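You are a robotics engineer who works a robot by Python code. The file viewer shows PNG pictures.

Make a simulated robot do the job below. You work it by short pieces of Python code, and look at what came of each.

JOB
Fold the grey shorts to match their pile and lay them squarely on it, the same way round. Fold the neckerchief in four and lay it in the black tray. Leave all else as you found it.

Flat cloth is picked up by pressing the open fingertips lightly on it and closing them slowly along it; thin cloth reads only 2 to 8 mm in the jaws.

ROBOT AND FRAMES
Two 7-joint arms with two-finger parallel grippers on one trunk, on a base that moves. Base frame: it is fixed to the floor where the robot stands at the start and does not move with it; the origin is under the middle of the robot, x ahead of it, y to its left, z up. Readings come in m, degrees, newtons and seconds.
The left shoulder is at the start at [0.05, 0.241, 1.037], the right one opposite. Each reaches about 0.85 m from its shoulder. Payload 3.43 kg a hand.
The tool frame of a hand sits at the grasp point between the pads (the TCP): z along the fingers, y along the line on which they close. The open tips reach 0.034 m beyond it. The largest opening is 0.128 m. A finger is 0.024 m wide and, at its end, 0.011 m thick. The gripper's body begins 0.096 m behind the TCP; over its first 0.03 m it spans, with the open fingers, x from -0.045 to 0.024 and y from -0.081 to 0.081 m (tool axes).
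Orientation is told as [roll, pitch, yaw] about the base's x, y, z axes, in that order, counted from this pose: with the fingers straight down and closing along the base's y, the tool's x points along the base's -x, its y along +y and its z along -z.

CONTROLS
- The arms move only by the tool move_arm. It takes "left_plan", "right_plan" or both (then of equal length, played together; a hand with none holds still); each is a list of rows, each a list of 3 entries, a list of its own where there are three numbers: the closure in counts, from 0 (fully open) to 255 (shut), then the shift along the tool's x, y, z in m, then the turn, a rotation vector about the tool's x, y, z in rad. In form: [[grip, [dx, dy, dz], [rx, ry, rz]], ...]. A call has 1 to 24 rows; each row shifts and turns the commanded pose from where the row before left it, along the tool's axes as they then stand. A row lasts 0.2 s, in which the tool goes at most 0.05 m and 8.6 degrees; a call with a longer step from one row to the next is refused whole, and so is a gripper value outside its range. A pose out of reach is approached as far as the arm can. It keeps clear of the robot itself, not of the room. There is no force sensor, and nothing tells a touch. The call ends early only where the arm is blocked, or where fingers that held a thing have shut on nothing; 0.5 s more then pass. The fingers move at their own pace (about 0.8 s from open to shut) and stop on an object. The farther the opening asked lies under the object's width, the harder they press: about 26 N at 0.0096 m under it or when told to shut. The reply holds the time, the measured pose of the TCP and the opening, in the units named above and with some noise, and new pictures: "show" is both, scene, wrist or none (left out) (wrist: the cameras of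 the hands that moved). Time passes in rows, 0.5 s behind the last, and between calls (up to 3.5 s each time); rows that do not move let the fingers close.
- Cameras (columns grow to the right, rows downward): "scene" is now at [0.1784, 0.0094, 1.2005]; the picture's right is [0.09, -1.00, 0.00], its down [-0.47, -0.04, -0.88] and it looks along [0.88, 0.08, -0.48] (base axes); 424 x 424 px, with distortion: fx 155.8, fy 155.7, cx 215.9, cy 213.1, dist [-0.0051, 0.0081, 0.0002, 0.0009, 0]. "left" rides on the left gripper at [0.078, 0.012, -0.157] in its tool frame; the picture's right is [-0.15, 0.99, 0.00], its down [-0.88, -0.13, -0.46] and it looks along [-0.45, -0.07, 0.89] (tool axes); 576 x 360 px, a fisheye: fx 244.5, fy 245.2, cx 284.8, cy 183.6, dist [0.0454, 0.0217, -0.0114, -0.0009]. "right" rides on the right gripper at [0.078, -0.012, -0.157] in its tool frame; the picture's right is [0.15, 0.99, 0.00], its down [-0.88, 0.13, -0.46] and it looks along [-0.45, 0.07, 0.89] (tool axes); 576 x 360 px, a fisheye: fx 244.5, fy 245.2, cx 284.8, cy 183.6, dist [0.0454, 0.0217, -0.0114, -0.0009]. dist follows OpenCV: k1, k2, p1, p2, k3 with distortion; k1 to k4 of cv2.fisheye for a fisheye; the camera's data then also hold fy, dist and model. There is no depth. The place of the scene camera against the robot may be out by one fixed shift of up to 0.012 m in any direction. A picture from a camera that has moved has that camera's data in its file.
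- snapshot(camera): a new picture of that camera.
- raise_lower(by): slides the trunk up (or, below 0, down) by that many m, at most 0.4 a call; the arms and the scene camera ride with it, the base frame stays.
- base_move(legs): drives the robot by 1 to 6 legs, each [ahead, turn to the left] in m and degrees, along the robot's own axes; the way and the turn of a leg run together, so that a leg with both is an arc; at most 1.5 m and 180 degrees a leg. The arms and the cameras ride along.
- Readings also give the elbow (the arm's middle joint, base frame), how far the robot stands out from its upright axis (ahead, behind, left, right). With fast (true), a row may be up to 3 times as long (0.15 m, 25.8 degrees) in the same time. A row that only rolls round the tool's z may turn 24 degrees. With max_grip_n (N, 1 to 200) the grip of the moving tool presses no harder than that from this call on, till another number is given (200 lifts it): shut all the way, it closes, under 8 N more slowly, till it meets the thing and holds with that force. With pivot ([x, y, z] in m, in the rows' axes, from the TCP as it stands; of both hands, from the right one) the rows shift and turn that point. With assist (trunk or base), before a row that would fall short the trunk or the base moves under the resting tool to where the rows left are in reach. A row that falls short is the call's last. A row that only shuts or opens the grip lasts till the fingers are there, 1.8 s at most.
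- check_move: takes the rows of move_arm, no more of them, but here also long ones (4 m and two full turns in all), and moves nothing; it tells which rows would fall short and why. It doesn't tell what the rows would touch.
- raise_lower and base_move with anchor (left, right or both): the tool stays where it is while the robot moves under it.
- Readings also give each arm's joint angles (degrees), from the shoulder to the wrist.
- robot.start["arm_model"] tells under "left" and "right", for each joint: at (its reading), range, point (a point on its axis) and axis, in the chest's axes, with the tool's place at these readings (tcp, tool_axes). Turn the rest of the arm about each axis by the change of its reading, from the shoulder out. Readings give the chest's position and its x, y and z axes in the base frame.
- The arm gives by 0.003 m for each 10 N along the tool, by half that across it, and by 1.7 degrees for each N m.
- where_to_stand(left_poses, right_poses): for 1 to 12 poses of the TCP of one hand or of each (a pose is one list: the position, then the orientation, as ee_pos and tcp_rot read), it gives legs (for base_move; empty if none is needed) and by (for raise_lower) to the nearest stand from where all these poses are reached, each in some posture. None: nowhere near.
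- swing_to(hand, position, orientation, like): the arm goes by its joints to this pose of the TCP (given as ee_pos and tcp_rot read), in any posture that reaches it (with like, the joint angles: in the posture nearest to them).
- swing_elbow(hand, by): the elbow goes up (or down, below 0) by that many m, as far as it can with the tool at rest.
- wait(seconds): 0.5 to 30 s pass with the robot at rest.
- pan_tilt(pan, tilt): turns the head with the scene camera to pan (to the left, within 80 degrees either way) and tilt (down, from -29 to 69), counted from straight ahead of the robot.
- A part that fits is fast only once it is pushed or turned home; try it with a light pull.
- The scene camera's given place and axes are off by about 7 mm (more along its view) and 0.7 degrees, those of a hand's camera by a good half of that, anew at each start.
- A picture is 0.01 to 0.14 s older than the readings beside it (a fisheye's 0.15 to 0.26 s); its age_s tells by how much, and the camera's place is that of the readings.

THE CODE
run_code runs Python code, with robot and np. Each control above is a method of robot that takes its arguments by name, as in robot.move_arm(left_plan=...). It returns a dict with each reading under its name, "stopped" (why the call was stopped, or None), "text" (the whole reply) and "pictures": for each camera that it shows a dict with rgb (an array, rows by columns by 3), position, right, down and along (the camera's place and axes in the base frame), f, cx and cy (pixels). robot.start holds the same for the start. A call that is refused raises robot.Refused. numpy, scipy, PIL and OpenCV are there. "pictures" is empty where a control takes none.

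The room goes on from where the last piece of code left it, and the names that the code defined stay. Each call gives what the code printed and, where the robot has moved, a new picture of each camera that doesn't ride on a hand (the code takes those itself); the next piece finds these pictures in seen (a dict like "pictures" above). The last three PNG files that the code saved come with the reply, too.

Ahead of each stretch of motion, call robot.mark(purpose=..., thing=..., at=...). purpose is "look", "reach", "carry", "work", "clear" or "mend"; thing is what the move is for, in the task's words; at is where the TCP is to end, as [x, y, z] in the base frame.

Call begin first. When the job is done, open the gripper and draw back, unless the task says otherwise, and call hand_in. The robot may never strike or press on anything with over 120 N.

Request:
begin()

```text
The code runs in /workdir/runs/start0.
time: 0.0
left_ee_pos: [0.4699, 0.1932, 0.9804]
left_tcp_rot: [0.0, 0.0, 0.0]
left_opening: 0.1281
left_joint angles: [120.9, 37.6, -101.1, 90.2, -65.7, 98.1, -128.1]
left_elbow: [0.273, 0.415, 1.166]
right_ee_pos: [0.3362, -0.1607, 1.0094]
right_tcp_rot: [0.1, 0.0, 0.0]
right_opening: 0.1281
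right_joint angles: [130.9, 43.1, -95.7, 114.7, -53.5, 97.8, -107.4]
right_elbow: [0.233, -0.438, 1.193]
trunk travel left (down, up): [-0.208, 0.193]
robot x, y, heading: [0.0046, -0.0005, -0.0]
stands out: [0.52, 0.28, 0.48, 0.5]
chest position: [-0.0, -0.0, 1.0371]
chest axes: [[1.0, 0.0, 0.0], [0.0, 1.0, 0.0], [0.0, 0.0, 1.0]]
head pan, tilt: [4.9, 28.4]
at 0 s; pictures: scene
```

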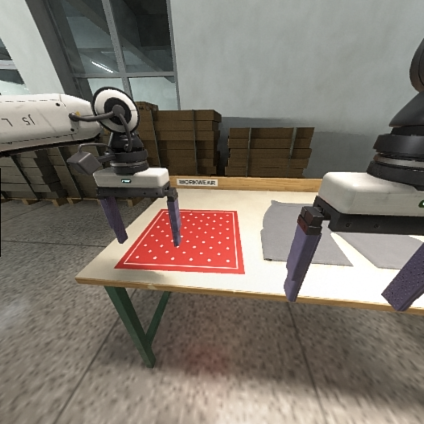

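```python
import cv2, json
from PIL import Image
print(robot.start.keys())
for k,v in robot.start.items():
    if k not in ('pictures','text'): print(k, v)
for c in ['scene','left','right']:
    r=robot.snapshot(camera=c)
    p=r['pictures'][c]
    print({k:v for k,v in p.items() if k!='rgb'})
    im=Image.fromarray(p['rgb']); im=im.resize((im.width*2,im.height*2),Image.LANCZOS); im.save(f'{c}.png')
```

```text
dict_keys(['stopped', 'text', 'time', 'left_ee_pos', 'left_tcp_rot', 'left_opening', 'left_joint angles', 'left_elbow', 'right_ee_pos', 'right_tcp_rot', 'right_opening', 'right_joint angles', 'right_elbow', 'trunk travel left (down, up)', 'robot x, y, heading', 'stands out', 'chest position', 'chest axes', 'head pan, tilt', 'pictures', 'arm_model'])
stopped None
time 0.0
left_ee_pos [0.4699, 0.1932, 0.9804]
left_tcp_rot [0.0, 0.0, 0.0]
left_opening 0.1281
left_joint angles [120.9, 37.6, -101.1, 90.2, -65.7, 98.1, -128.1]
left_elbow [0.273, 0.415, 1.166]
right_ee_pos [0.3362, -0.1607, 1.0094]
right_tcp_rot [0.1, 0.0, 0.0]
right_opening 0.1281
right_joint angles [130.9, 43.1, -95.7, 114.7, -53.5, 97.8, -107.4]
right_elbow [0.233, -0.438, 1.193]
trunk travel left (down, up) [-0.208, 0.193]
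robot x, y, heading [0.0046, -0.0005, -0.0]
stands out [0.52, 0.28, 0.48, 0.5]
chest position [-0.0, -0.0, 1.0371]
chest axes [[1.0, 0.0, 0.0], [0.0, 1.0, 0.0], [0.0, 0.0, 1.0]]
head pan, tilt [4.9, 28.4]
arm_model {'left': {'at': [120.89, 37.63, -101.1, 90.19, -65.73, 98.09, -128.11], 'range': [[-66.0, 170.0], [-23.0, 147.0], [-147.0, 147.0], [2.0, 144.0], [-164.0, 164.0], [-115.0, 115.0], [-172.0, 172.0]], 'point': [[0.05, 0.1768, 0.0], [0.05, 0.2412, 0.0], [0.1132, 0.2979, 0.0378], [0.273, 0.4149, 0.1289], [0.3452, 0.3522, 0.1506], [0.4698, 0.1932, 0.1793], [0.4698, 0.1932, 0.1243]], 'axis': [[0.0, -1.0, 0.0], [-0.5133, 0.0, 0.8582], [-0.6797, -0.6105, -0.4066], [0.4029, 0.1525, -0.9025], [-0.6107, 0.7792, -0.1409], [0.7871, 0.6168, 0.0001], [-0.0002, 0.0, 1.0]], 'slides': [False, False, False, False, False, False, False], 'tcp': [0.4698, 0.1932, -0.0567], 'tool_axes': [[-1.0, 0.0004, -0.0002], [0.0004, 1.0, 0.0], [0.0002, 0.0, -1.0]]}, 'right': {'at': [130.86, 43.1, -95.66, 114.69, -53.5, 97.77, -107.38], 'range': [[-66.0, 170.0], [-23.0, 147.0], [-147.0, 147.0], [2.0, 144.0], [-164.0, 164.0], [-115.0, 115.0], [-172.0, 172.0]], 'point': [[0.05, -0.1767, 0.0], [0.05, -0.2411, 0.0], [0.1014, -0.3047, 0.0444], [0.2328, -0.4384, 0.1555], [0.276, -0.354, 0.1804], [0.3362, -0.1611, 0.2083], [0.3362, -0.161, 0.1533]], 'axis': [[0.0, -1.0, 0.0], [0.6542, 0.0, -0.7564], [0.5523, -0.6833, 0.4777], [-0.6, 0.072, 0.7967], [0.2952, 0.9456, 0.1369], [-0.9546, 0.2979, 0.0007], [-0.0002, 0.0018, -1.0]], 'slides': [False, False, False, False, False, False, False], 'tcp': [0.3362, -0.1607, -0.0277], 'tool_axes': [[-1.0, -0.0008, 0.0002], [-0.0008, 1.0, 0.0018], [-0.0002, 0.0018, -1.0]]}}
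{'position': array([0.1784, 0.0094, 1.2005]), 'right': array([ 0.0862, -0.9963,  0.    ]), 'down': array([-0.4738, -0.041 , -0.8797]), 'along': array([ 0.8764,  0.0758, -0.4755]), 'f': 155.8, 'cx': 215.9, 'cy': 213.1, 'fy': 155.7, 'dist': array([-0.0051,  0.0081,  0.0002,  0.0009,  0.    ]), 'model': 'radial', 'age_s': 0.094}
{'position': array([0.3918, 0.2054, 1.137 ]), 'right': array([1.48e-01, 9.89e-01, 9.00e-04]), 'down': array([ 0.8809, -0.1323,  0.4545]), 'along': array([ 0.4496, -0.0664, -0.8907]), 'f': 244.5, 'cx': 284.8, 'cy': 183.6, 'fy': 245.2, 'dist': array([ 0.0454,  0.0217, -0.0114, -0.0009]), 'model': 'fisheye', 'age_s': 0.201}
{'position': array([ 0.2587, -0.1724,  1.1672]), 'right': array([-0.1461,  0.9893,  0.0032]), 'down': array([0.8812, 0.1287, 0.4547]), 'along': array([ 0.4494,  0.0692, -0.8906]), 'f': 244.5, 'cx': 284.8, 'cy': 183.6, 'fy': 245.2, 'dist': array([ 0.0454,  0.0217, -0.0114, -0.0009]), 'model': 'fisheye', 'age_s': 0.21}
at 0 s; pictures: scene.png, left.png, right.png
```

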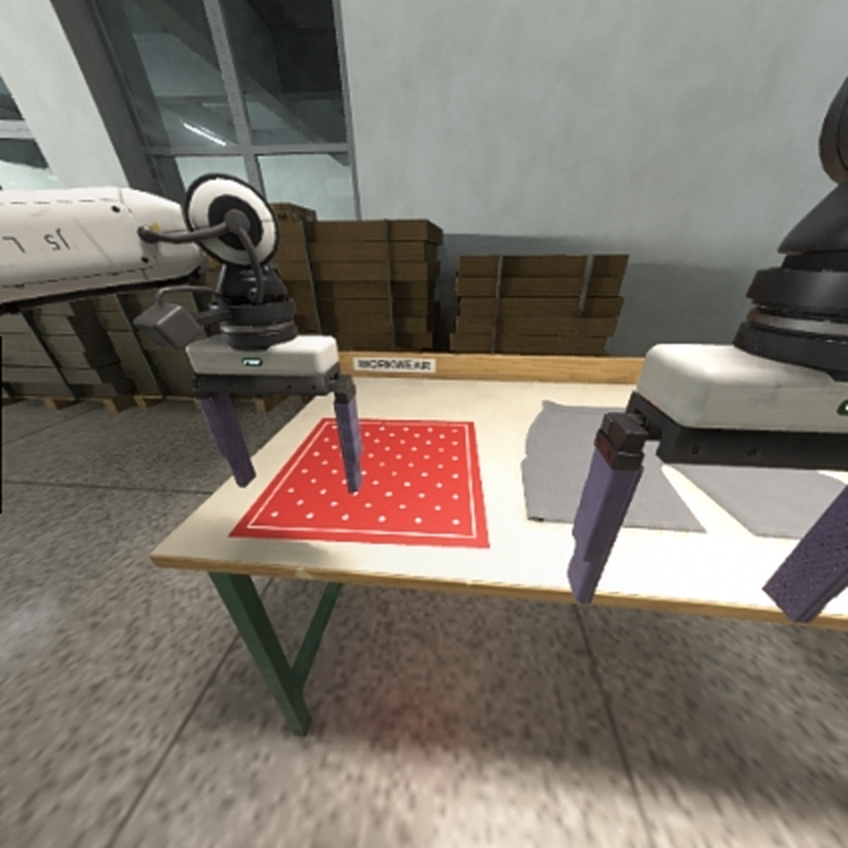

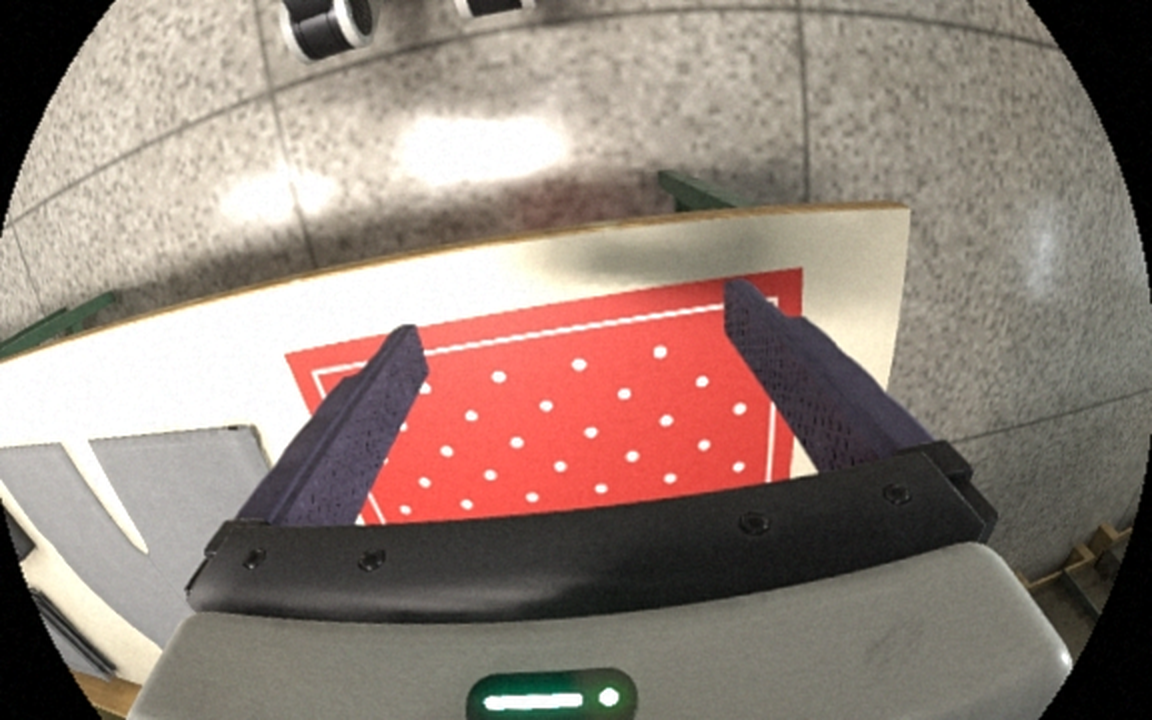

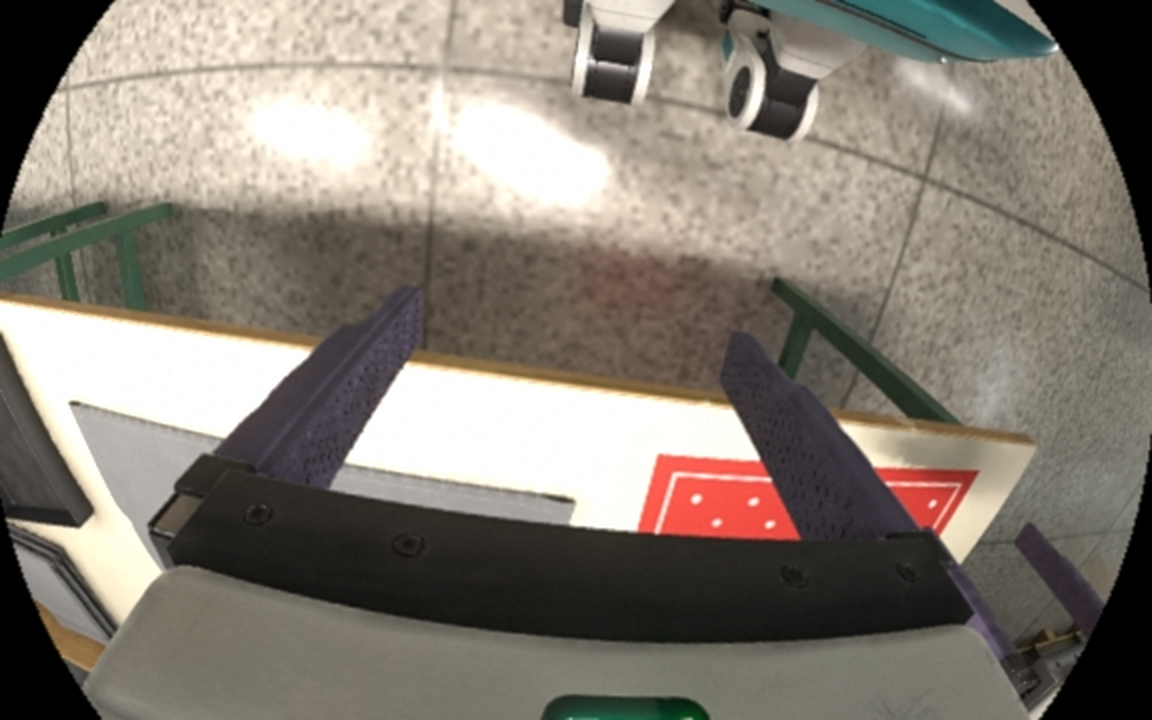

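```python
def save(p,name,s=2,crop=None):
    im=Image.fromarray(p['rgb'])
    if crop: im=im.crop(crop)
    im=im.resize((int(im.width*s),int(im.height*s)),Image.LANCZOS); im.save(name)
S0={c:robot.snapshot(camera=c)['pictures'][c] for c in ['scene','left','right']}
robot.mark(purpose='look',thing='pile of shorts and black tray',at=[0.3362,-0.1607,1.0094])
r=robot.pan_tilt(pan=-35,tilt=32)
S1=r['pictures']['scene']
save(S1,'scene.png',2.5)
print(r['text'])
```

```text
time: 1.5
left_ee_pos: [0.4698, 0.1933, 0.9804]
left_tcp_rot: [0.0, 0.0, 0.0]
left_opening: 0.1281
left_joint angles: [120.9, 37.6, -101.1, 90.2, -65.7, 98.1, -128.1]
left_elbow: [0.273, 0.415, 1.166]
right_ee_pos: [0.3362, -0.1607, 1.0094]
right_tcp_rot: [0.1, 0.0, 0.0]
right_opening: 0.1281
right_joint angles: [130.9, 43.1, -95.7, 114.7, -53.5, 97.8, -107.4]
right_elbow: [0.233, -0.438, 1.193]
trunk travel left (down, up): [-0.208, 0.193]
robot x, y, heading: [0.0046, -0.0005, -0.0]
stands out: [0.52, 0.28, 0.48, 0.5]
chest position: [-0.0, -0.0, 1.0371]
chest axes: [[1.0, 0.0, 0.0], [0.0, 1.0, 0.0], [0.0, 0.0, 1.0]]
head pan, tilt: [-35.0, 31.9]
at 1 s; pictures: scene, scene.png
```

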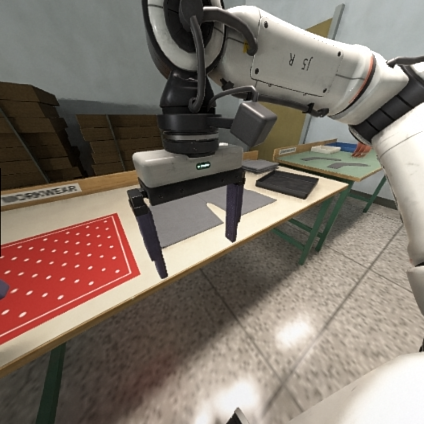

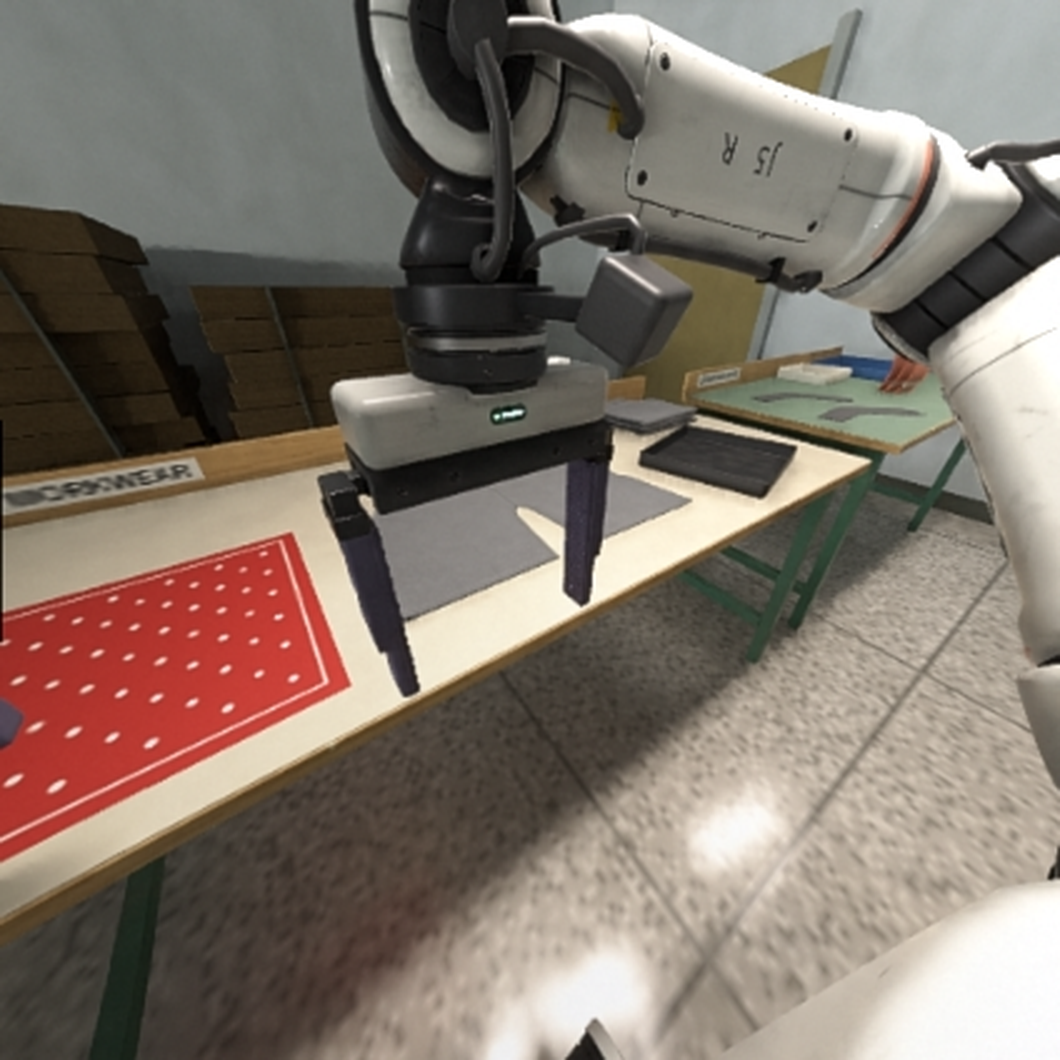

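```python
from scipy.spatial.transform import Rotation as Rot
def KD(p):
    return np.array([[p['f'],0,p['cx']],[0,p.get('fy',p['f']),p['cy']],[0,0,1.]]), np.array(p['dist'],float)
def Rc(p): return np.stack([p['right'],p['down'],p['along']],1)
def ray(p,uv):
    K,D=KD(p); a=np.array(uv,float).reshape(-1,1,2)
    n=(cv2.fisheye.undistortPoints(a,K,D) if p['model']=='fisheye' else cv2.undistortPoints(a,K,D)).reshape(-1,2)
    d=np.c_[n,np.ones(len(n))]@Rc(p).T
    return d/np.linalg.norm(d,axis=1,keepdims=True)
def onz(p,uv,z):
    d=ray(p,uv); o=np.array(p['position']); t=(z-o[2])/d[:,2]
    return o+d*t[:,None]
def proj(p,X):
    K,D=KD(p); X=(np.array(X,float).reshape(-1,3)-p['position'])@Rc(p)
    if p['model']=='fisheye':
        r=np.hypot(X[:,0],X[:,1]); th=np.arctan2(r,X[:,2])
        td=th*(1+D[0]*th**2+D[1]*th**4+D[2]*th**6+D[3]*th**8)
        s=td/np.maximum(r,1e-9)
        uv=np.c_[K[0,0]*X[:,0]*s+K[0,2],K[1,1]*X[:,1]*s+K[1,2]]
        uv[th>1.5]=-1e4
        return uv
    z=np.maximum(X[:,2],1e-6); x=X[:,0]/z; y=X[:,1]/z; r2=x*x+y*y
    k=1+D[0]*r2+D[1]*r2**2+D[4]*r2**3
    xd=x*k+2*D[2]*x*y+D[3]*(r2+2*x*x); yd=y*k+D[2]*(r2+2*y*y)+2*D[3]*x*y
    uv=np.c_[K[0,0]*xd+K[0,2],K[1,1]*yd+K[1,2]]
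    uv[(X[:,2]<1e-3)|(r2>6)]=-1e4
    return uv
def tri(obs):
    A=np.zeros((3,3));b=np.zeros(3);L=[]
    for p,uv in obs:
        d=ray(p,[uv])[0];M=np.eye(3)-np.outer(d,d);A+=M;b+=M@p['position'];L.append((M,p['position']))
    X=np.linalg.solve(A,b)
    return X.round(4),[round(float(np.linalg.norm(M@(X-o))),4) for M,o in L]
def px(u,v,s,c=(0,0)): return ((u+.5)/s-.5+c[0],(v+.5)/s-.5+c[1])
def ortho(p,z,x0,x1,y0,y1,res=0.001,name=None,grid=0.05):
    xs=np.arange(x1,x0,-res); ys=np.arange(y1,y0,-res)
    Y,X=np.meshgrid(ys,xs)
    uv=proj(p,np.c_[X.ravel(),Y.ravel(),np.full(X.size,z)]).astype(np.float32)
    im=cv2.remap(p['rgb'],uv[:,0].reshape(X.shape),uv[:,1].reshape(X.shape),cv2.INTER_CUBIC)
    raw=im.copy()
    if grid:
        for x in np.arange(np.ceil(x0/grid)*grid,x1,grid):
            r=int(round((x1-x)/res)); cv2.putText(im,f'{x:.2f}',(2,r+4),0,0.4,(0,0,255),1)
            for y in np.arange(np.ceil(y0/grid)*grid,y1,grid):
                c=int(round((y1-y)/res)); cv2.drawMarker(im,(c,r),(0,160,255),cv2.MARKER_CROSS,5,1)
        for y in np.arange(np.ceil(y0/grid)*grid,y1,grid):
            c=int(round((y1-y)/res)); cv2.putText(im,f'{y:.2f}',(c-16,12),0,0.4,(0,0,255),1)
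    if name: Image.fromarray(im).save(name)
    return raw
print(tri([(S0['scene'],px(490,547,2)),(S0['left'],px(285,354,2)),(S0['right'],px(658,454,2)),(S1,px(350,686,2.5))]))
print(tri([(S0['scene'],px(229,536,2)),(S0['left'],px(802,268,2)),(S0['right'],px(980,470,2))]))
print(tri([(S0['scene'],px(150,556,2)),(S0['left'],px(909,209,2)),(S0['right'],px(1035,445,2))]))
print(tri([(S0['scene'],px(529,519,2)),(S0['left'],px(254,425,2)),(S0['right'],px(573,498,2))]))
```

```text
(array([ 0.5133, -0.049 ,  0.8119]), [0.0025, 0.0041, 0.0033, 0.003])
(array([0.4997, 0.3586, 0.8156]), [0.0009, 0.0005, 0.0008])
(array([0.4627, 0.4583, 0.8063]), [0.0027, 0.0021, 0.0014])
(array([ 0.5777, -0.1198,  0.8097]), [0.0039, 0.0052, 0.0017])
at 1 s; pictures: none, as the robot has not moved
```

```python
ZT=0.812
ortho(S0['scene'],ZT,0.4,1.25,-0.9,0.55,0.00125,'a.png',0.1)
ortho(S1,ZT,0.4,1.25,-1.5,0.1,0.00125,'b.png',0.1)
save(S1,'c.png',8,(225,140,360,230))
```

```text
at 1 s; pictures: a.png, b.png, c.png
```

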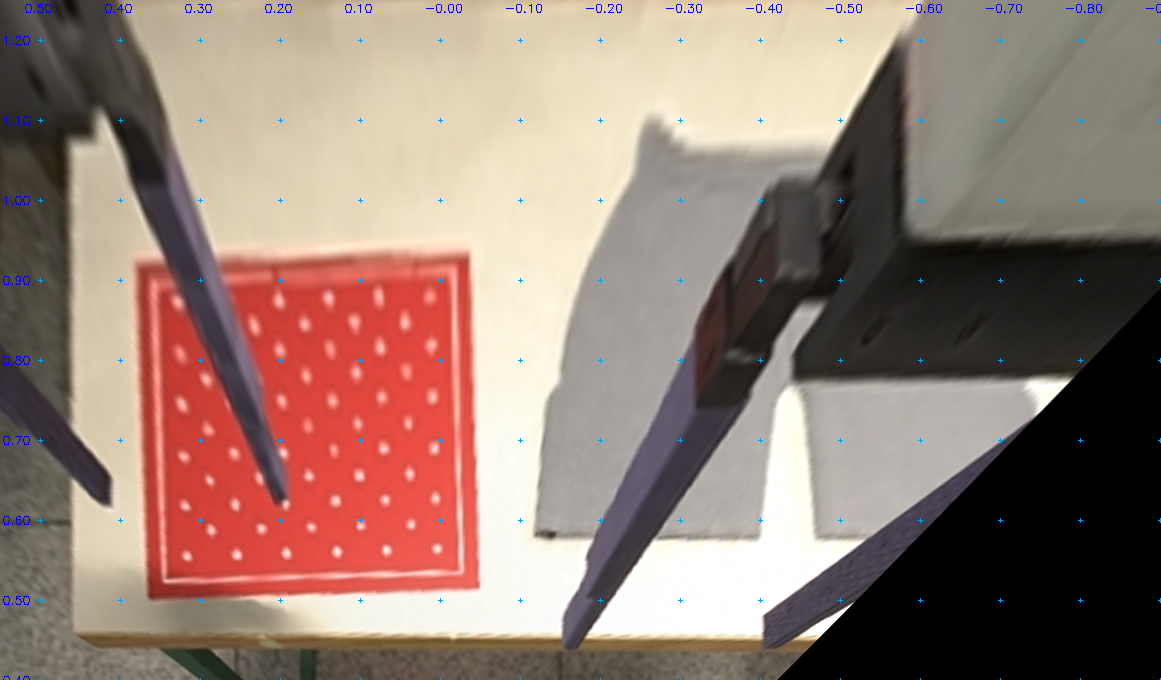

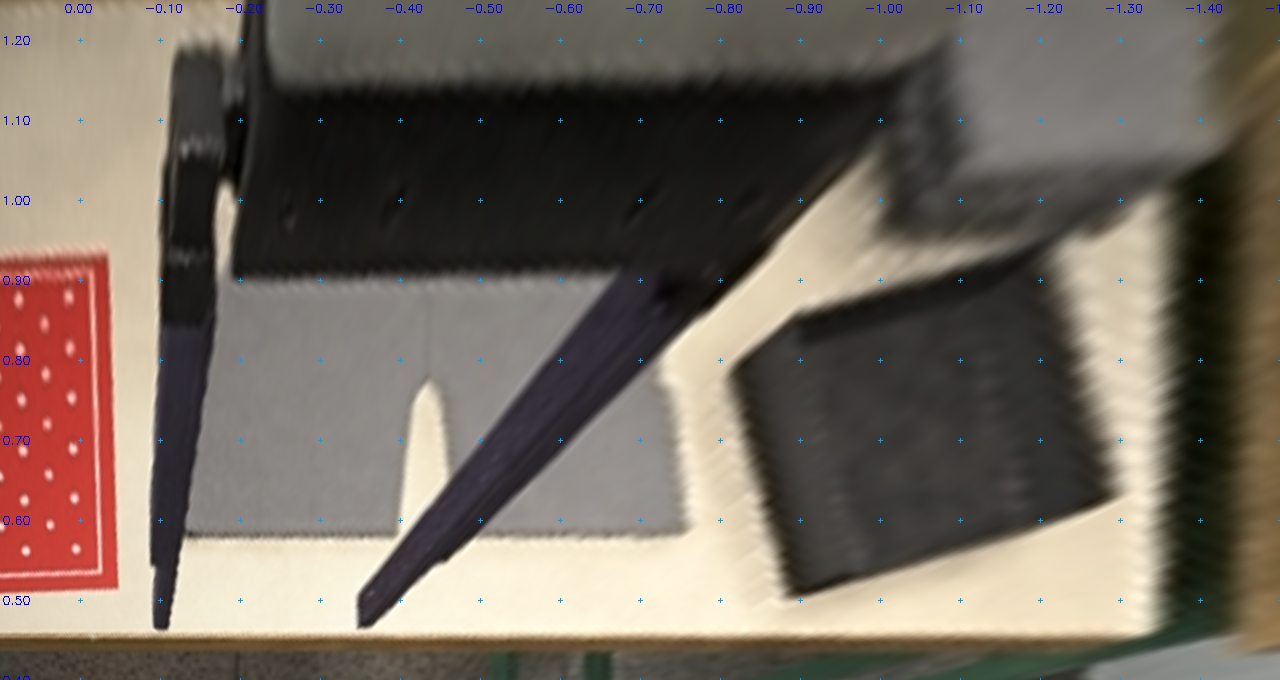

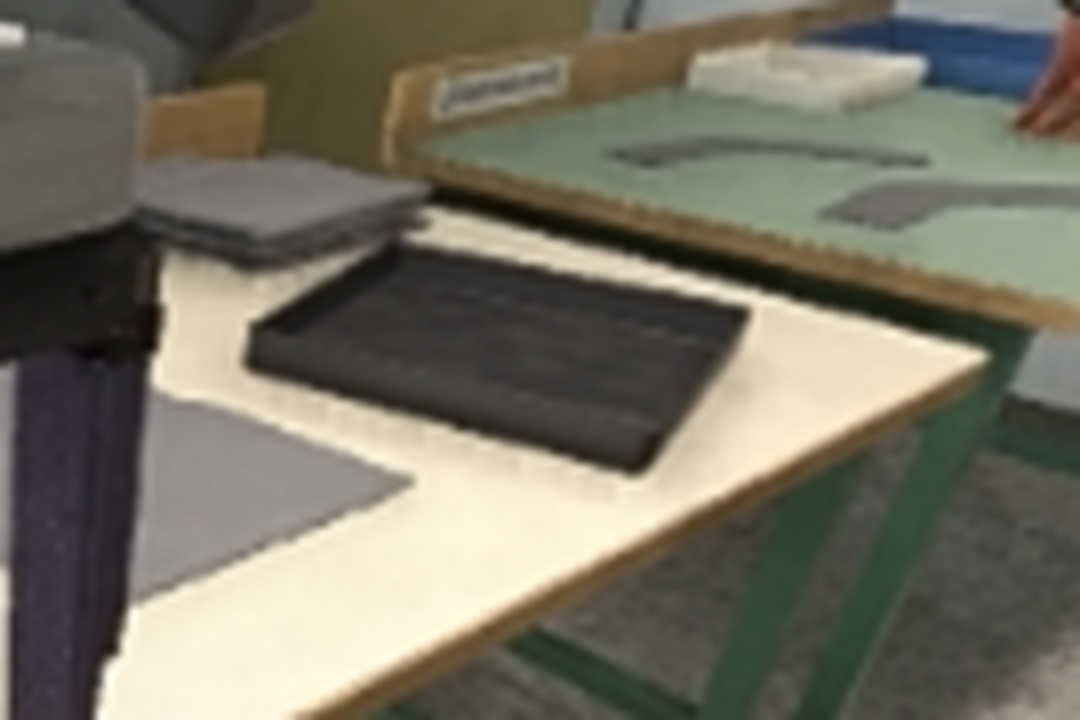

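```python
ortho(S0['right'],0.0,-0.4,0.9,-0.9,0.7,0.002,'a.png',0.1)
print(tri([(S0['left'],px(325,25,2)),(S0['right'],px(610,70,2))]))
for P in ([[1.05,-0.28,0.85,0,0,0]],[[1.05,-0.28,0.85,0,-30,0]],[[1.05,-0.28,0.85,0,-45,0]],[[1.05,-0.28,0.85,0,45,0]]):
    try:
        r=robot.where_to_stand(left_poses=P)
        print(P,r['text'])
    except Exception as e: print(e)
for P in ([[1.08,-1.12,0.9,0,0,0]],[[1.08,-1.12,0.9,0,-45,0]]):
    r=robot.where_to_stand(right_poses=P)
    print(P,r['text'])
print(r.keys())
```

```text
(array([ 0.1516, -0.1252,  0.3984]), [0.0027, 0.0027])
[[1.05, -0.28, 0.85, 0, 0, 0]] legs: [[0.0, -36.9], [0.375, 0.0], [0.0, -53.1]]
by: -0.1
[[1.05, -0.28, 0.85, 0, -30, 0]] legs: [[0.0, -45.0], [0.3182, 0.0], [0.0, -15.0]]
by: 0.0
[[1.05, -0.28, 0.85, 0, -45, 0]] legs: [[0.0, -33.7], [0.2704, 0.0], [0.0, -26.3]]
by: 0.0
[[1.05, -0.28, 0.85, 0, 45, 0]] legs: None
by: None
[[1.08, -1.12, 0.9, 0, 0, 0]] legs: None
by: None
[[1.08, -1.12, 0.9, 0, -45, 0]] legs: [[0.0, -76.0], [0.9277, 0.0], [0.0, 136.0]]
by: 0.0
dict_keys(['stopped', 'text', 'legs', 'by', 'pictures'])
at 1 s; pictures: scene, a.png
```

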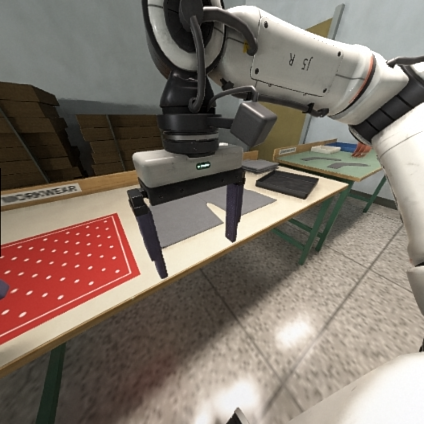

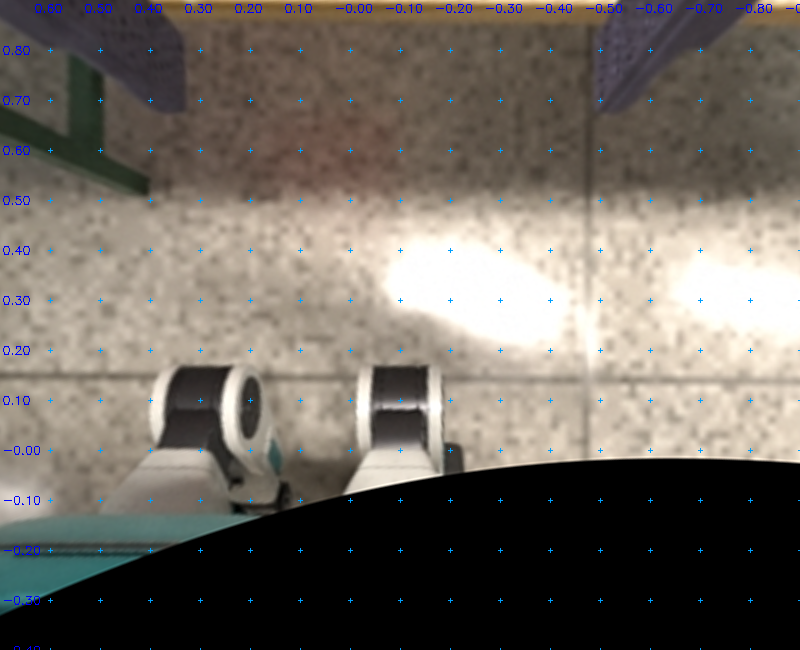

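```python
AM=robot.start['arm_model']
R0=np.diag([-1.,1,-1])
def rpy2R(rpy): return Rot.from_euler('xyz',rpy,degrees=True).as_matrix()@R0
def R2rpy(R): return Rot.from_matrix(R@R0.T).as_euler('xyz',degrees=True)
def rodr(a,t):
    a=np.asarray(a,float);a=a/np.linalg.norm(a);K=np.array([[0,-a[2],a[1]],[a[2],0,-a[0]],[-a[1],a[0],0]])
    return np.eye(3)+np.sin(t)*K+(1-np.cos(t))*K@K
def fk(h,q,full=False):
    m=AM[h];R=np.eye(3);t=np.zeros(3);P=[];A=[]
    for i in range(7):
        a=np.array(m['axis'][i]);p=np.array(m['point'][i])
        P.append(R@p+t);A.append(R@a)
        Ri=rodr(a,np.radians(q[i]-m['at'][i]));ti=p-Ri@p
        t=R@ti+t;R=R@Ri
    pos=R@np.array(m['tcp'])+t;Rt=R@np.array(m['tool_axes']).T
    return (pos,Rt,np.array(P),np.array(A)) if full else (pos,Rt)
for h in ['left','right']:
    pos,Rt,P,A=fk(h,AM[h]['at'],True)
    print(np.linalg.norm(P[3]-P[1]),np.linalg.norm(P[5]-P[3]),np.linalg.norm(pos-P[5]))
    for e in (2,10,20,30,45):
        q=list(AM[h]['at']);q[3]=e;_,_,P,_=fk(h,q,True);print(e,np.linalg.norm(P[5]-P[1]).round(3),end='; ')
    print()
def legs2pose(legs,s=(0.0046,-0.0005,0)):
    x,y,t=s
    for d,a in legs:
        if abs(a)<1e-6: x+=d*np.cos(np.radians(t));y+=d*np.sin(np.radians(t))
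        else:
            r=d/np.radians(a);x+=r*(np.sin(np.radians(t+a))-np.sin(np.radians(t)));y-=r*(np.cos(np.radians(t+a))-np.cos(np.radians(t)))
        t+=a
    return np.round([x,y,t],3)
for x in [0.7,0.75,0.8,0.85,0.9,0.95,1.0,1.05]:
    r=robot.where_to_stand(left_poses=[[x,-0.2,0.85,0,0,0]],right_poses=[[x,-0.68,0.85,0,0,0]])
    print(x,None if r['legs'] is None else legs2pose(r['legs']),r['by'])
for x in [0.9,0.95,1.0,1.05,1.1,1.15]:
    r=robot.where_to_stand(left_poses=[[x,-0.2,0.85,0,-45,0]],right_poses=[[x,-0.68,0.85,0,-45,0]])
    print(x,None if r['legs'] is None else legs2pose(r['legs']),r['by'])
```

```text
0.310670082241596 0.30070133022652223 0.236
2 0.611; 10 0.611; 20 0.608; 30 0.6; 45 0.579; 
0.3106821205026128 0.30062383471707627 0.23600033898280742
2 0.611; 10 0.611; 20 0.608; 30 0.6; 45 0.579; 
0.7 [ 0.23  -0.226  0.   ] 0.0
0.75 [ 0.304 -0.226  0.   ] 0.0
0.8 [ 0.305 -0.301  0.   ] 0.0
0.85 [ 0.305 -0.45   0.   ] 0.0
0.9 [ 0.305 -0.45   0.   ] 0.0
0.95 None None
1.0 None None
1.05 None None
0.9 [ 0.304 -0.151  0.   ] 0.0
0.95 [ 0.304 -0.226  0.   ] 0.0
1.0 [ 0.305 -0.375  0.   ] 0.0
1.05 [ 0.305 -0.45   0.   ] 0.0
1.1 None None
1.15 None None
at 1 s; pictures: scene
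```

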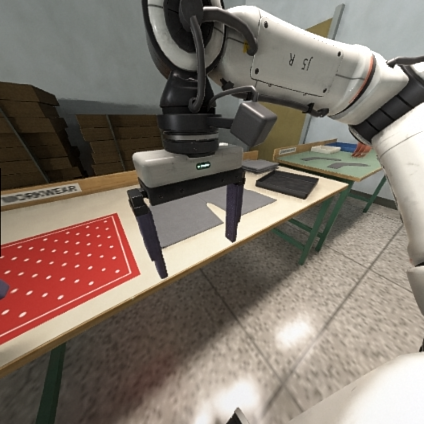

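```python
def info(r):
    for k in ['stopped','time','left_ee_pos','left_tcp_rot','left_opening','left_joint angles','right_ee_pos','right_tcp_rot','right_opening','right_joint angles','robot x, y, heading','chest position']:
        print(k,r.get(k),end=' | ')
    print()
legs=[[0,-72],[0.345,0],[0.17*np.radians(72),72]]
print(legs2pose(legs))
robot.mark(purpose='reach',thing='grey shorts',at=[0.61,-0.61,1.009])
r=robot.base_move(legs=[[float(a),float(b)] for a,b in legs]); info(r); cur=r
S2=r['pictures']['scene']; save(S2,'a.png',2.5)
H2={c:robot.snapshot(camera=c)['pictures'][c] for c in ['left','right']}
save(H2['left'],'b.png',2);save(H2['right'],'c.png',2)
```

```text
[ 0.273 -0.446  0.   ]
stopped None | time 10.0 | left_ee_pos [0.7352, -0.2615, 0.9801] | left_tcp_rot [0.0, 0.0, -0.8] | left_opening 0.1281 | left_joint angles [120.7, 37.7, -101.0, 90.2, -65.8, 98.1, -128.1] | right_ee_pos [0.5973, -0.614, 1.0093] | right_tcp_rot [0.1, 0.0, -0.7] | right_opening 0.1281 | right_joint angles [130.7, 43.1, -95.6, 114.6, -53.6, 97.8, -107.4] | robot x, y, heading [0.2602, -0.4482, -0.9] | chest position [0.2629, -0.4492, 1.0371] |
at 10 s; pictures: scene, a.png, b.png, c.png
```

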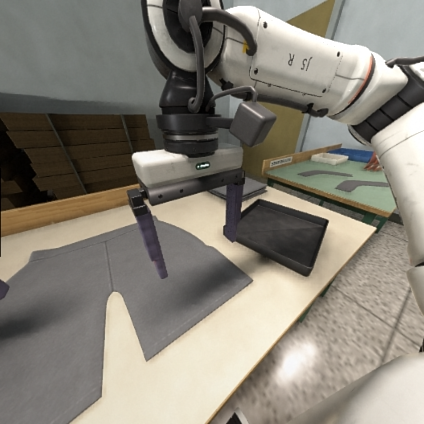

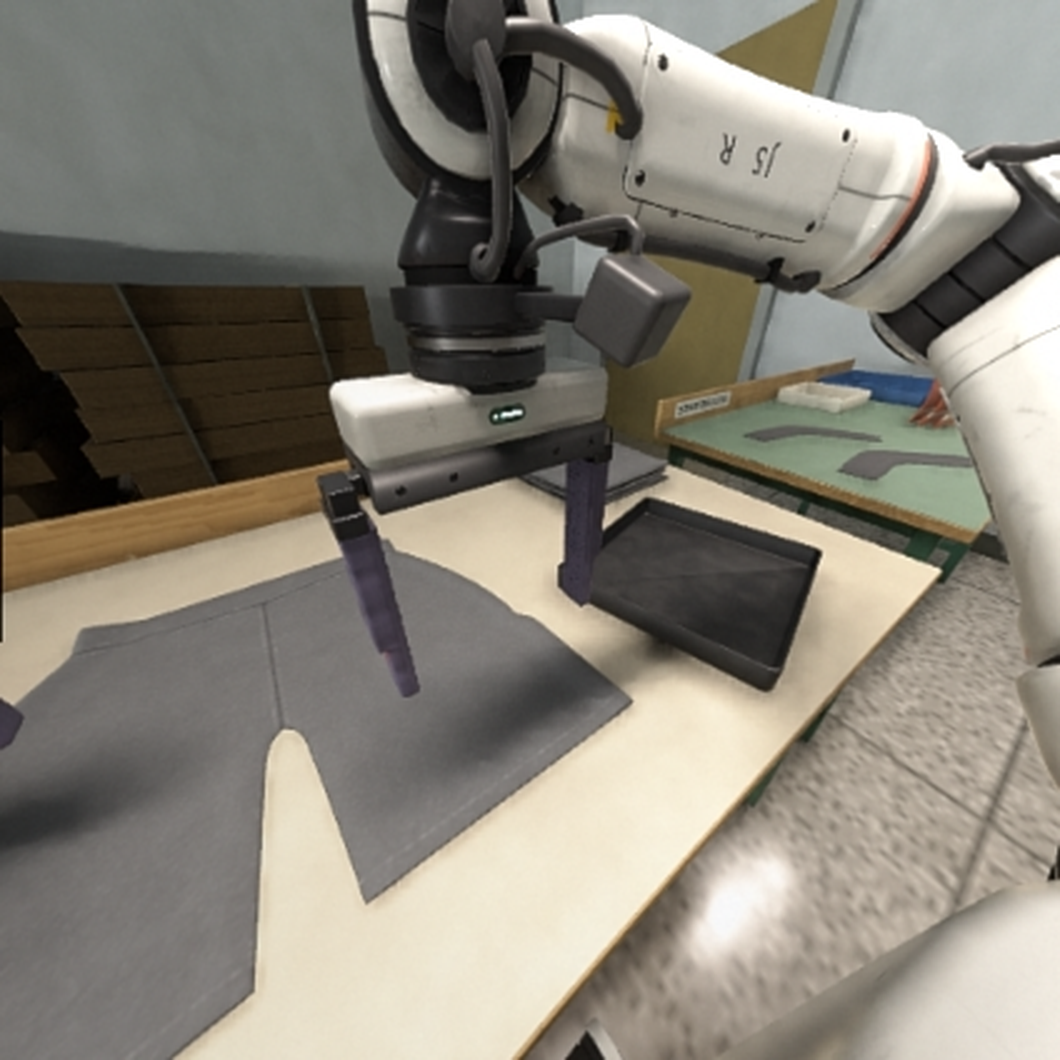

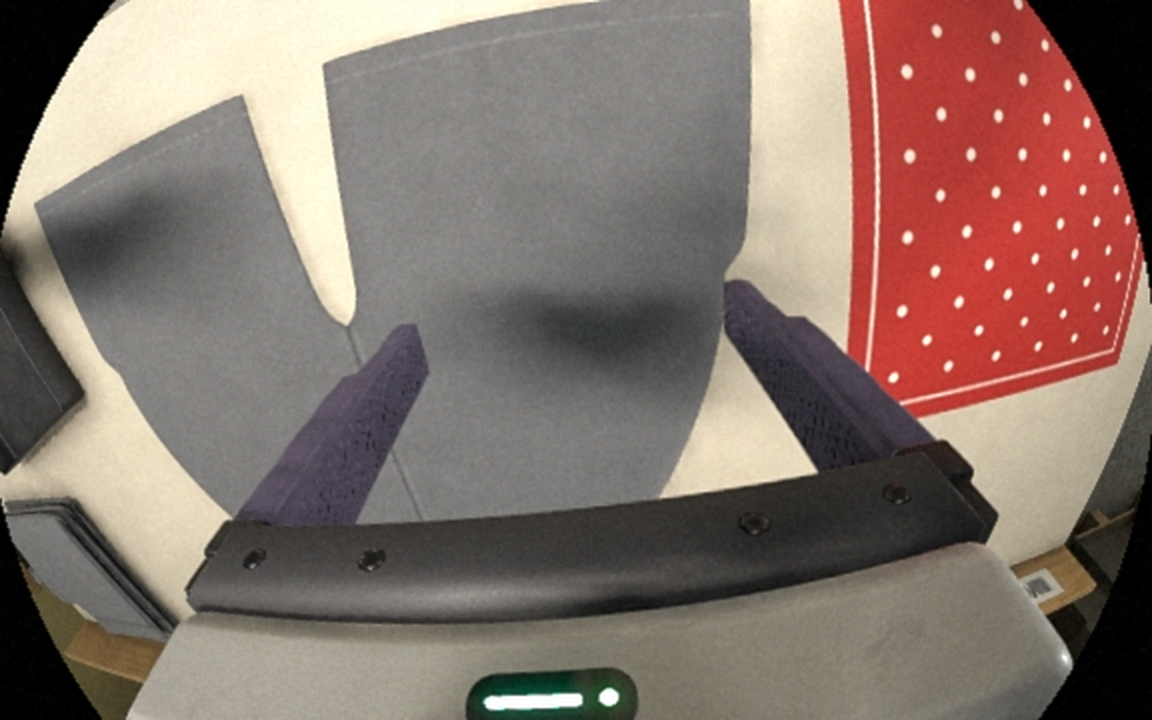

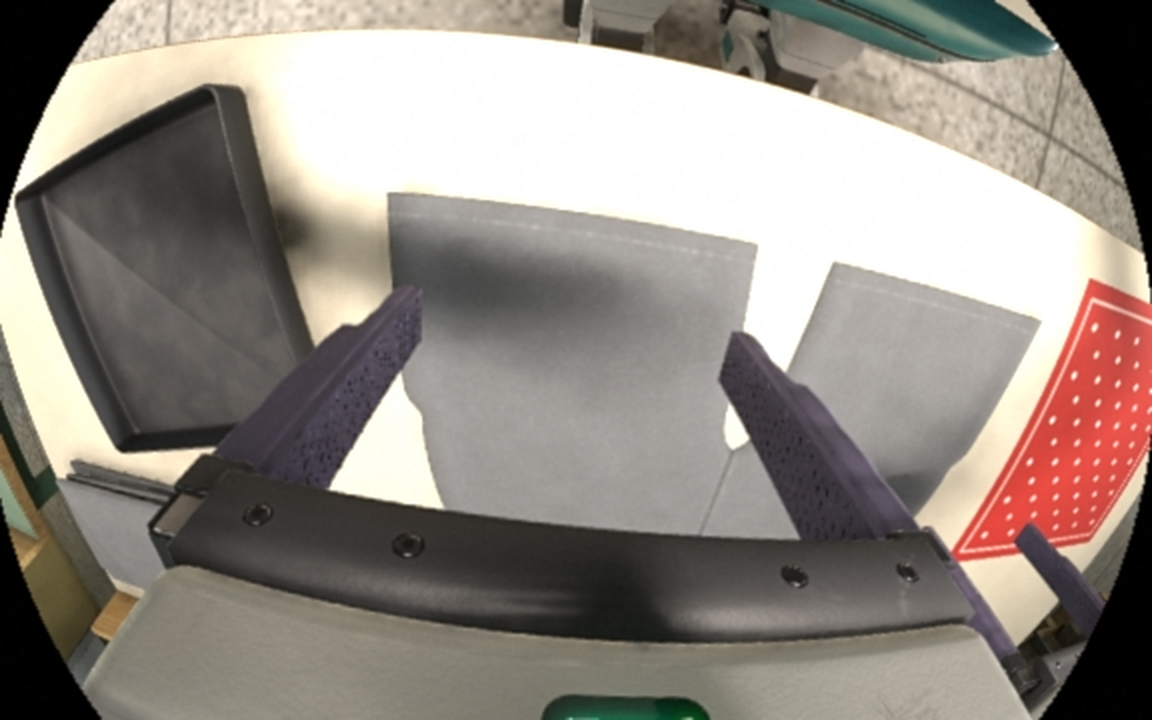

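```python
from scipy.spatial.transform import Slerp
from scipy.optimize import least_squares
def chest(r=None):
    r=r or cur
    return np.array(r['chest position']),np.array(r['chest axes']).T
def ik(h,pos,R,q0,ch=None,w=0.002):
    c,Rc_=ch or chest()
    p=Rc_.T@(np.array(pos)-c);Rl=Rc_.T@R
    lo,hi=np.array(AM[h]['range']).T
    q0=np.clip(q0,lo+1.01,hi-1.01)
    def f(q):
        a,b=fk(h,q)
        return np.r_[(a-p)*10,Rot.from_matrix(b@Rl.T).as_rotvec()*2,np.radians(q-q0)*w*10]
    s=least_squares(f,q0,bounds=(lo+1,hi-1))
    return s.x,np.linalg.norm(s.fun[:3])/10,np.degrees(np.linalg.norm(s.fun[3:6])/2)
CMD={}
def sync(r,hs=('left','right')):
    for h in hs: CMD[h]=[np.array(r[h+'_ee_pos']),rpy2R(r[h+'_tcp_rot']),CMD[h][2] if h in CMD else 0]
sync(cur)
def rows_from(h,poses,start=None):
    p,R,_=start or CMD[h];rows=[]
    for (p1,R1,g) in poses:
        rows.append([int(round(g)),[float(v) for v in R.T@(p1-p)],[float(v) for v in Rot.from_matrix(R.T@R1).as_rotvec()]])
        p,R=p1,R1
    return rows
def seg(a,b,n=None,v=0.045,w=8.0):
    pa,Ra,ga=a;pb,Rb,gb=b;pb=np.array(pb,float)
    rv=Rot.from_matrix(Ra.T@Rb).as_rotvec()
    if n is None: n=max(1,int(np.ceil(max(np.linalg.norm(pb-pa)/v,np.degrees(np.linalg.norm(rv))/w))))
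    return [[pa+(pb-pa)*t,Ra@Rot.from_rotvec(rv*t).as_matrix(),ga+(gb-ga)*t] for t in np.arange(1,n+1)/n]
def P(pos,rpy,g): return [np.array(pos,float),rpy2R(rpy),g]
def play(L=None,R=None,show=None,**kw):
    global cur
    n=max(len(L or []),len(R or []))
    if L: L=L+[L[-1]]*(n-len(L))
    if R: R=R+[R[-1]]*(n-len(R))
    k=int(np.ceil(n/24));m=int(np.ceil(n/k))
    for i in range(0,n,m):
        a=dict(kw)
        if L: a['left_plan']=rows_from('left',L[i:i+m])
        if R: a['right_plan']=rows_from('right',R[i:i+m])
        if show and i+m>=n: a['show']=show
        r=robot.move_arm(**a);cur=r
        if L: CMD['left']=list(L[i:i+m][-1])
        if R: CMD['right']=list(R[i:i+m][-1])
        bad=[h for h,X in (('left',L),('right',R)) if X and np.linalg.norm(np.array(r[h+'_ee_pos'])-CMD[h][0])>0.012]
        if r['stopped'] or bad:
            print('!!',r['text']);sync(r,[h for h,X in (('left',L),('right',R)) if X]);break
    info(r);return r
def check(L=None,R=None):
    a={}
    n=max(len(L or []),len(R or []))
    if L: L=L+[L[-1]]*(n-len(L))
    if R: R=R+[R[-1]]*(n-len(R))
    idx=sorted(set(np.linspace(0,n-1,min(n,24)).round().astype(int)))
    if L: a['left_plan']=rows_from('left',[L[i] for i in idx])
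    if R: a['right_plan']=rows_from('right',[R[i] for i in idx])
    r=robot.check_move(**a);print(r['text']);return r
def simq(h,poses,q=None,ch=None,every=1):
    q=np.array(cur[h+'_joint angles']) if q is None else q
    for i,(p,R,g) in enumerate(poses):
        q,e,a=ik(h,p,R,q,ch)
        if i%every==0 or i==len(poses)-1 or e>0.002: print(i,p.round(3),q.round(0),round(e,4),round(a,1))
    return q
T=seg(CMD['right'],P([0.895,-1.02,1.05],[0,-32,-30],0))
simq('right',T,every=3);check(R=T)
ortho(S2,0.812,0.45,1.3,-1.4,-0.05,0.001,'a.png',0.05)
```

```text
0 [ 0.622 -0.648  1.013] [ 131.   47.  -97.  113.  -58.  100. -111.] 0.0 0.0
3 [ 0.697 -0.749  1.023] [ 131.   56. -101.  103.  -72.  103. -123.] 0.0 0.0
6 [ 0.771 -0.851  1.033] [ 129.   58. -104.   88.  -85.   98. -136.] 0.0 0.0
9 [ 0.845 -0.952  1.043] [ 125.   54. -106.   65.  -93.   88. -148.] 0.0 0.0
11 [ 0.895 -1.02   1.05 ] [ 120.   46. -106.   40.  -93.   80. -158.] 0.0 0.0
every row is in reach
at 10 s; pictures: scene, a.png
```

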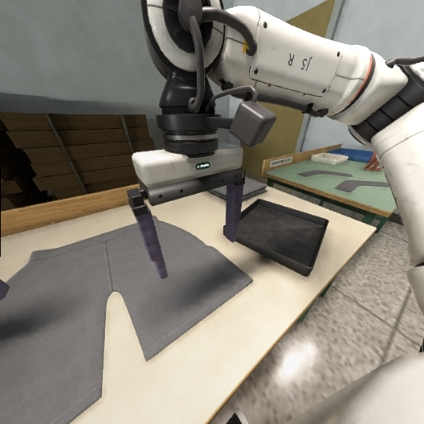

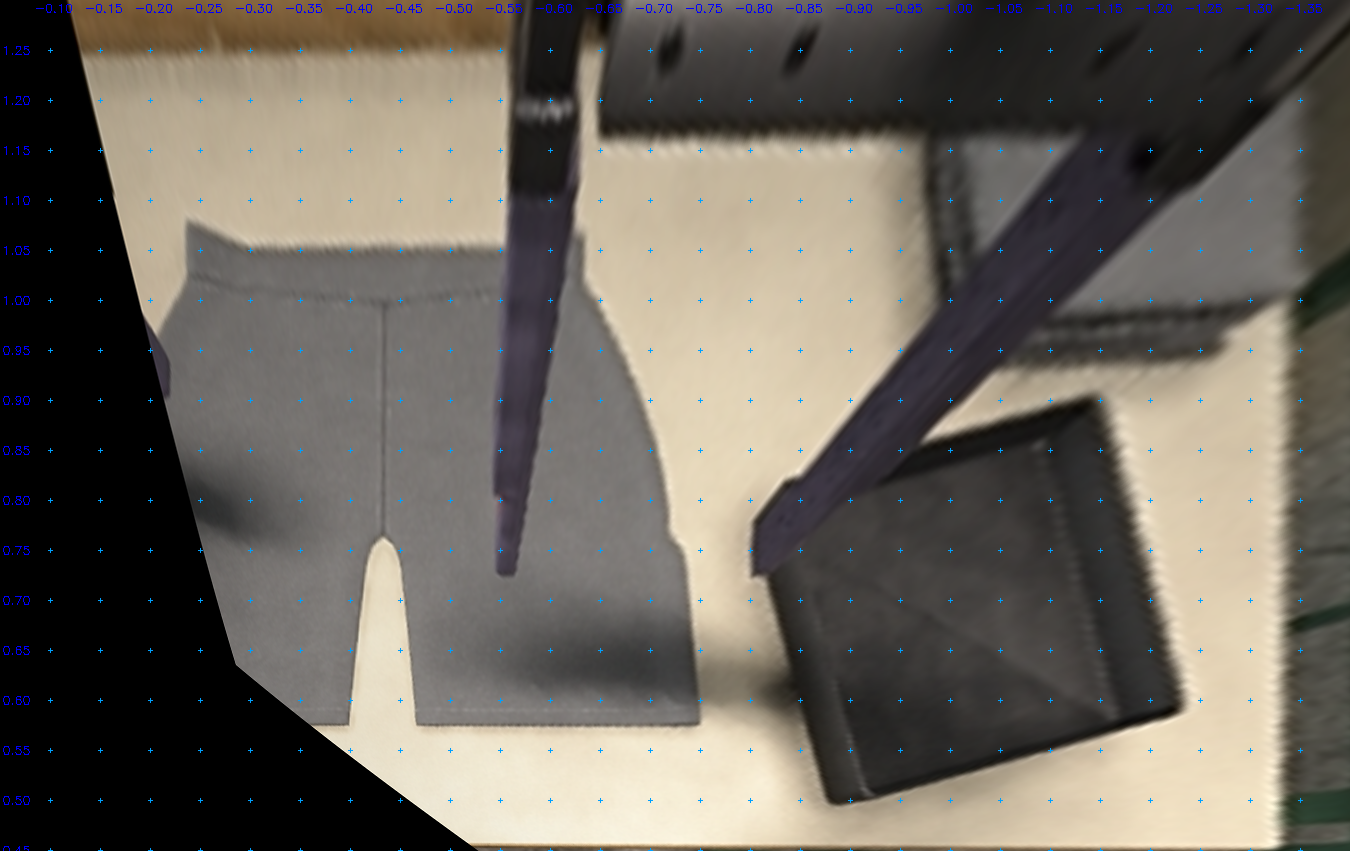

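```python
robot.mark(purpose='look',thing='pile of folded shorts',at=[0.895,-1.02,1.05])
r=play(R=T)
def snap(c): return robot.snapshot(camera=c)['pictures'][c]
H3=snap('right');S3=snap('scene');L3=snap('left')
save(H3,'a.png',2.5);save(S3,'b.png',2.5)
ortho(H3,0.845,0.85,1.3,-1.35,-0.85,0.0005,'c.png',0.05)
```

```text
stopped None | time 12.9 | left_ee_pos [0.7351, -0.2614, 0.9803] | left_tcp_rot [0.0, 0.0, -0.7] | left_opening 0.1281 | left_joint angles [120.8, 37.7, -101.0, 90.2, -65.9, 98.1, -128.1] | right_ee_pos [0.8941, -1.0205, 1.0502] | right_tcp_rot [-0.1, -31.8, -29.7] | right_opening 0.1281 | right_joint angles [118.8, 46.0, -102.7, 40.3, -95.3, 80.7, -158.9] | robot x, y, heading [0.2602, -0.4482, -0.9] | chest position [0.2628, -0.4492, 1.0374] |
at 13 s; pictures: scene, a.png, b.png, c.png
```

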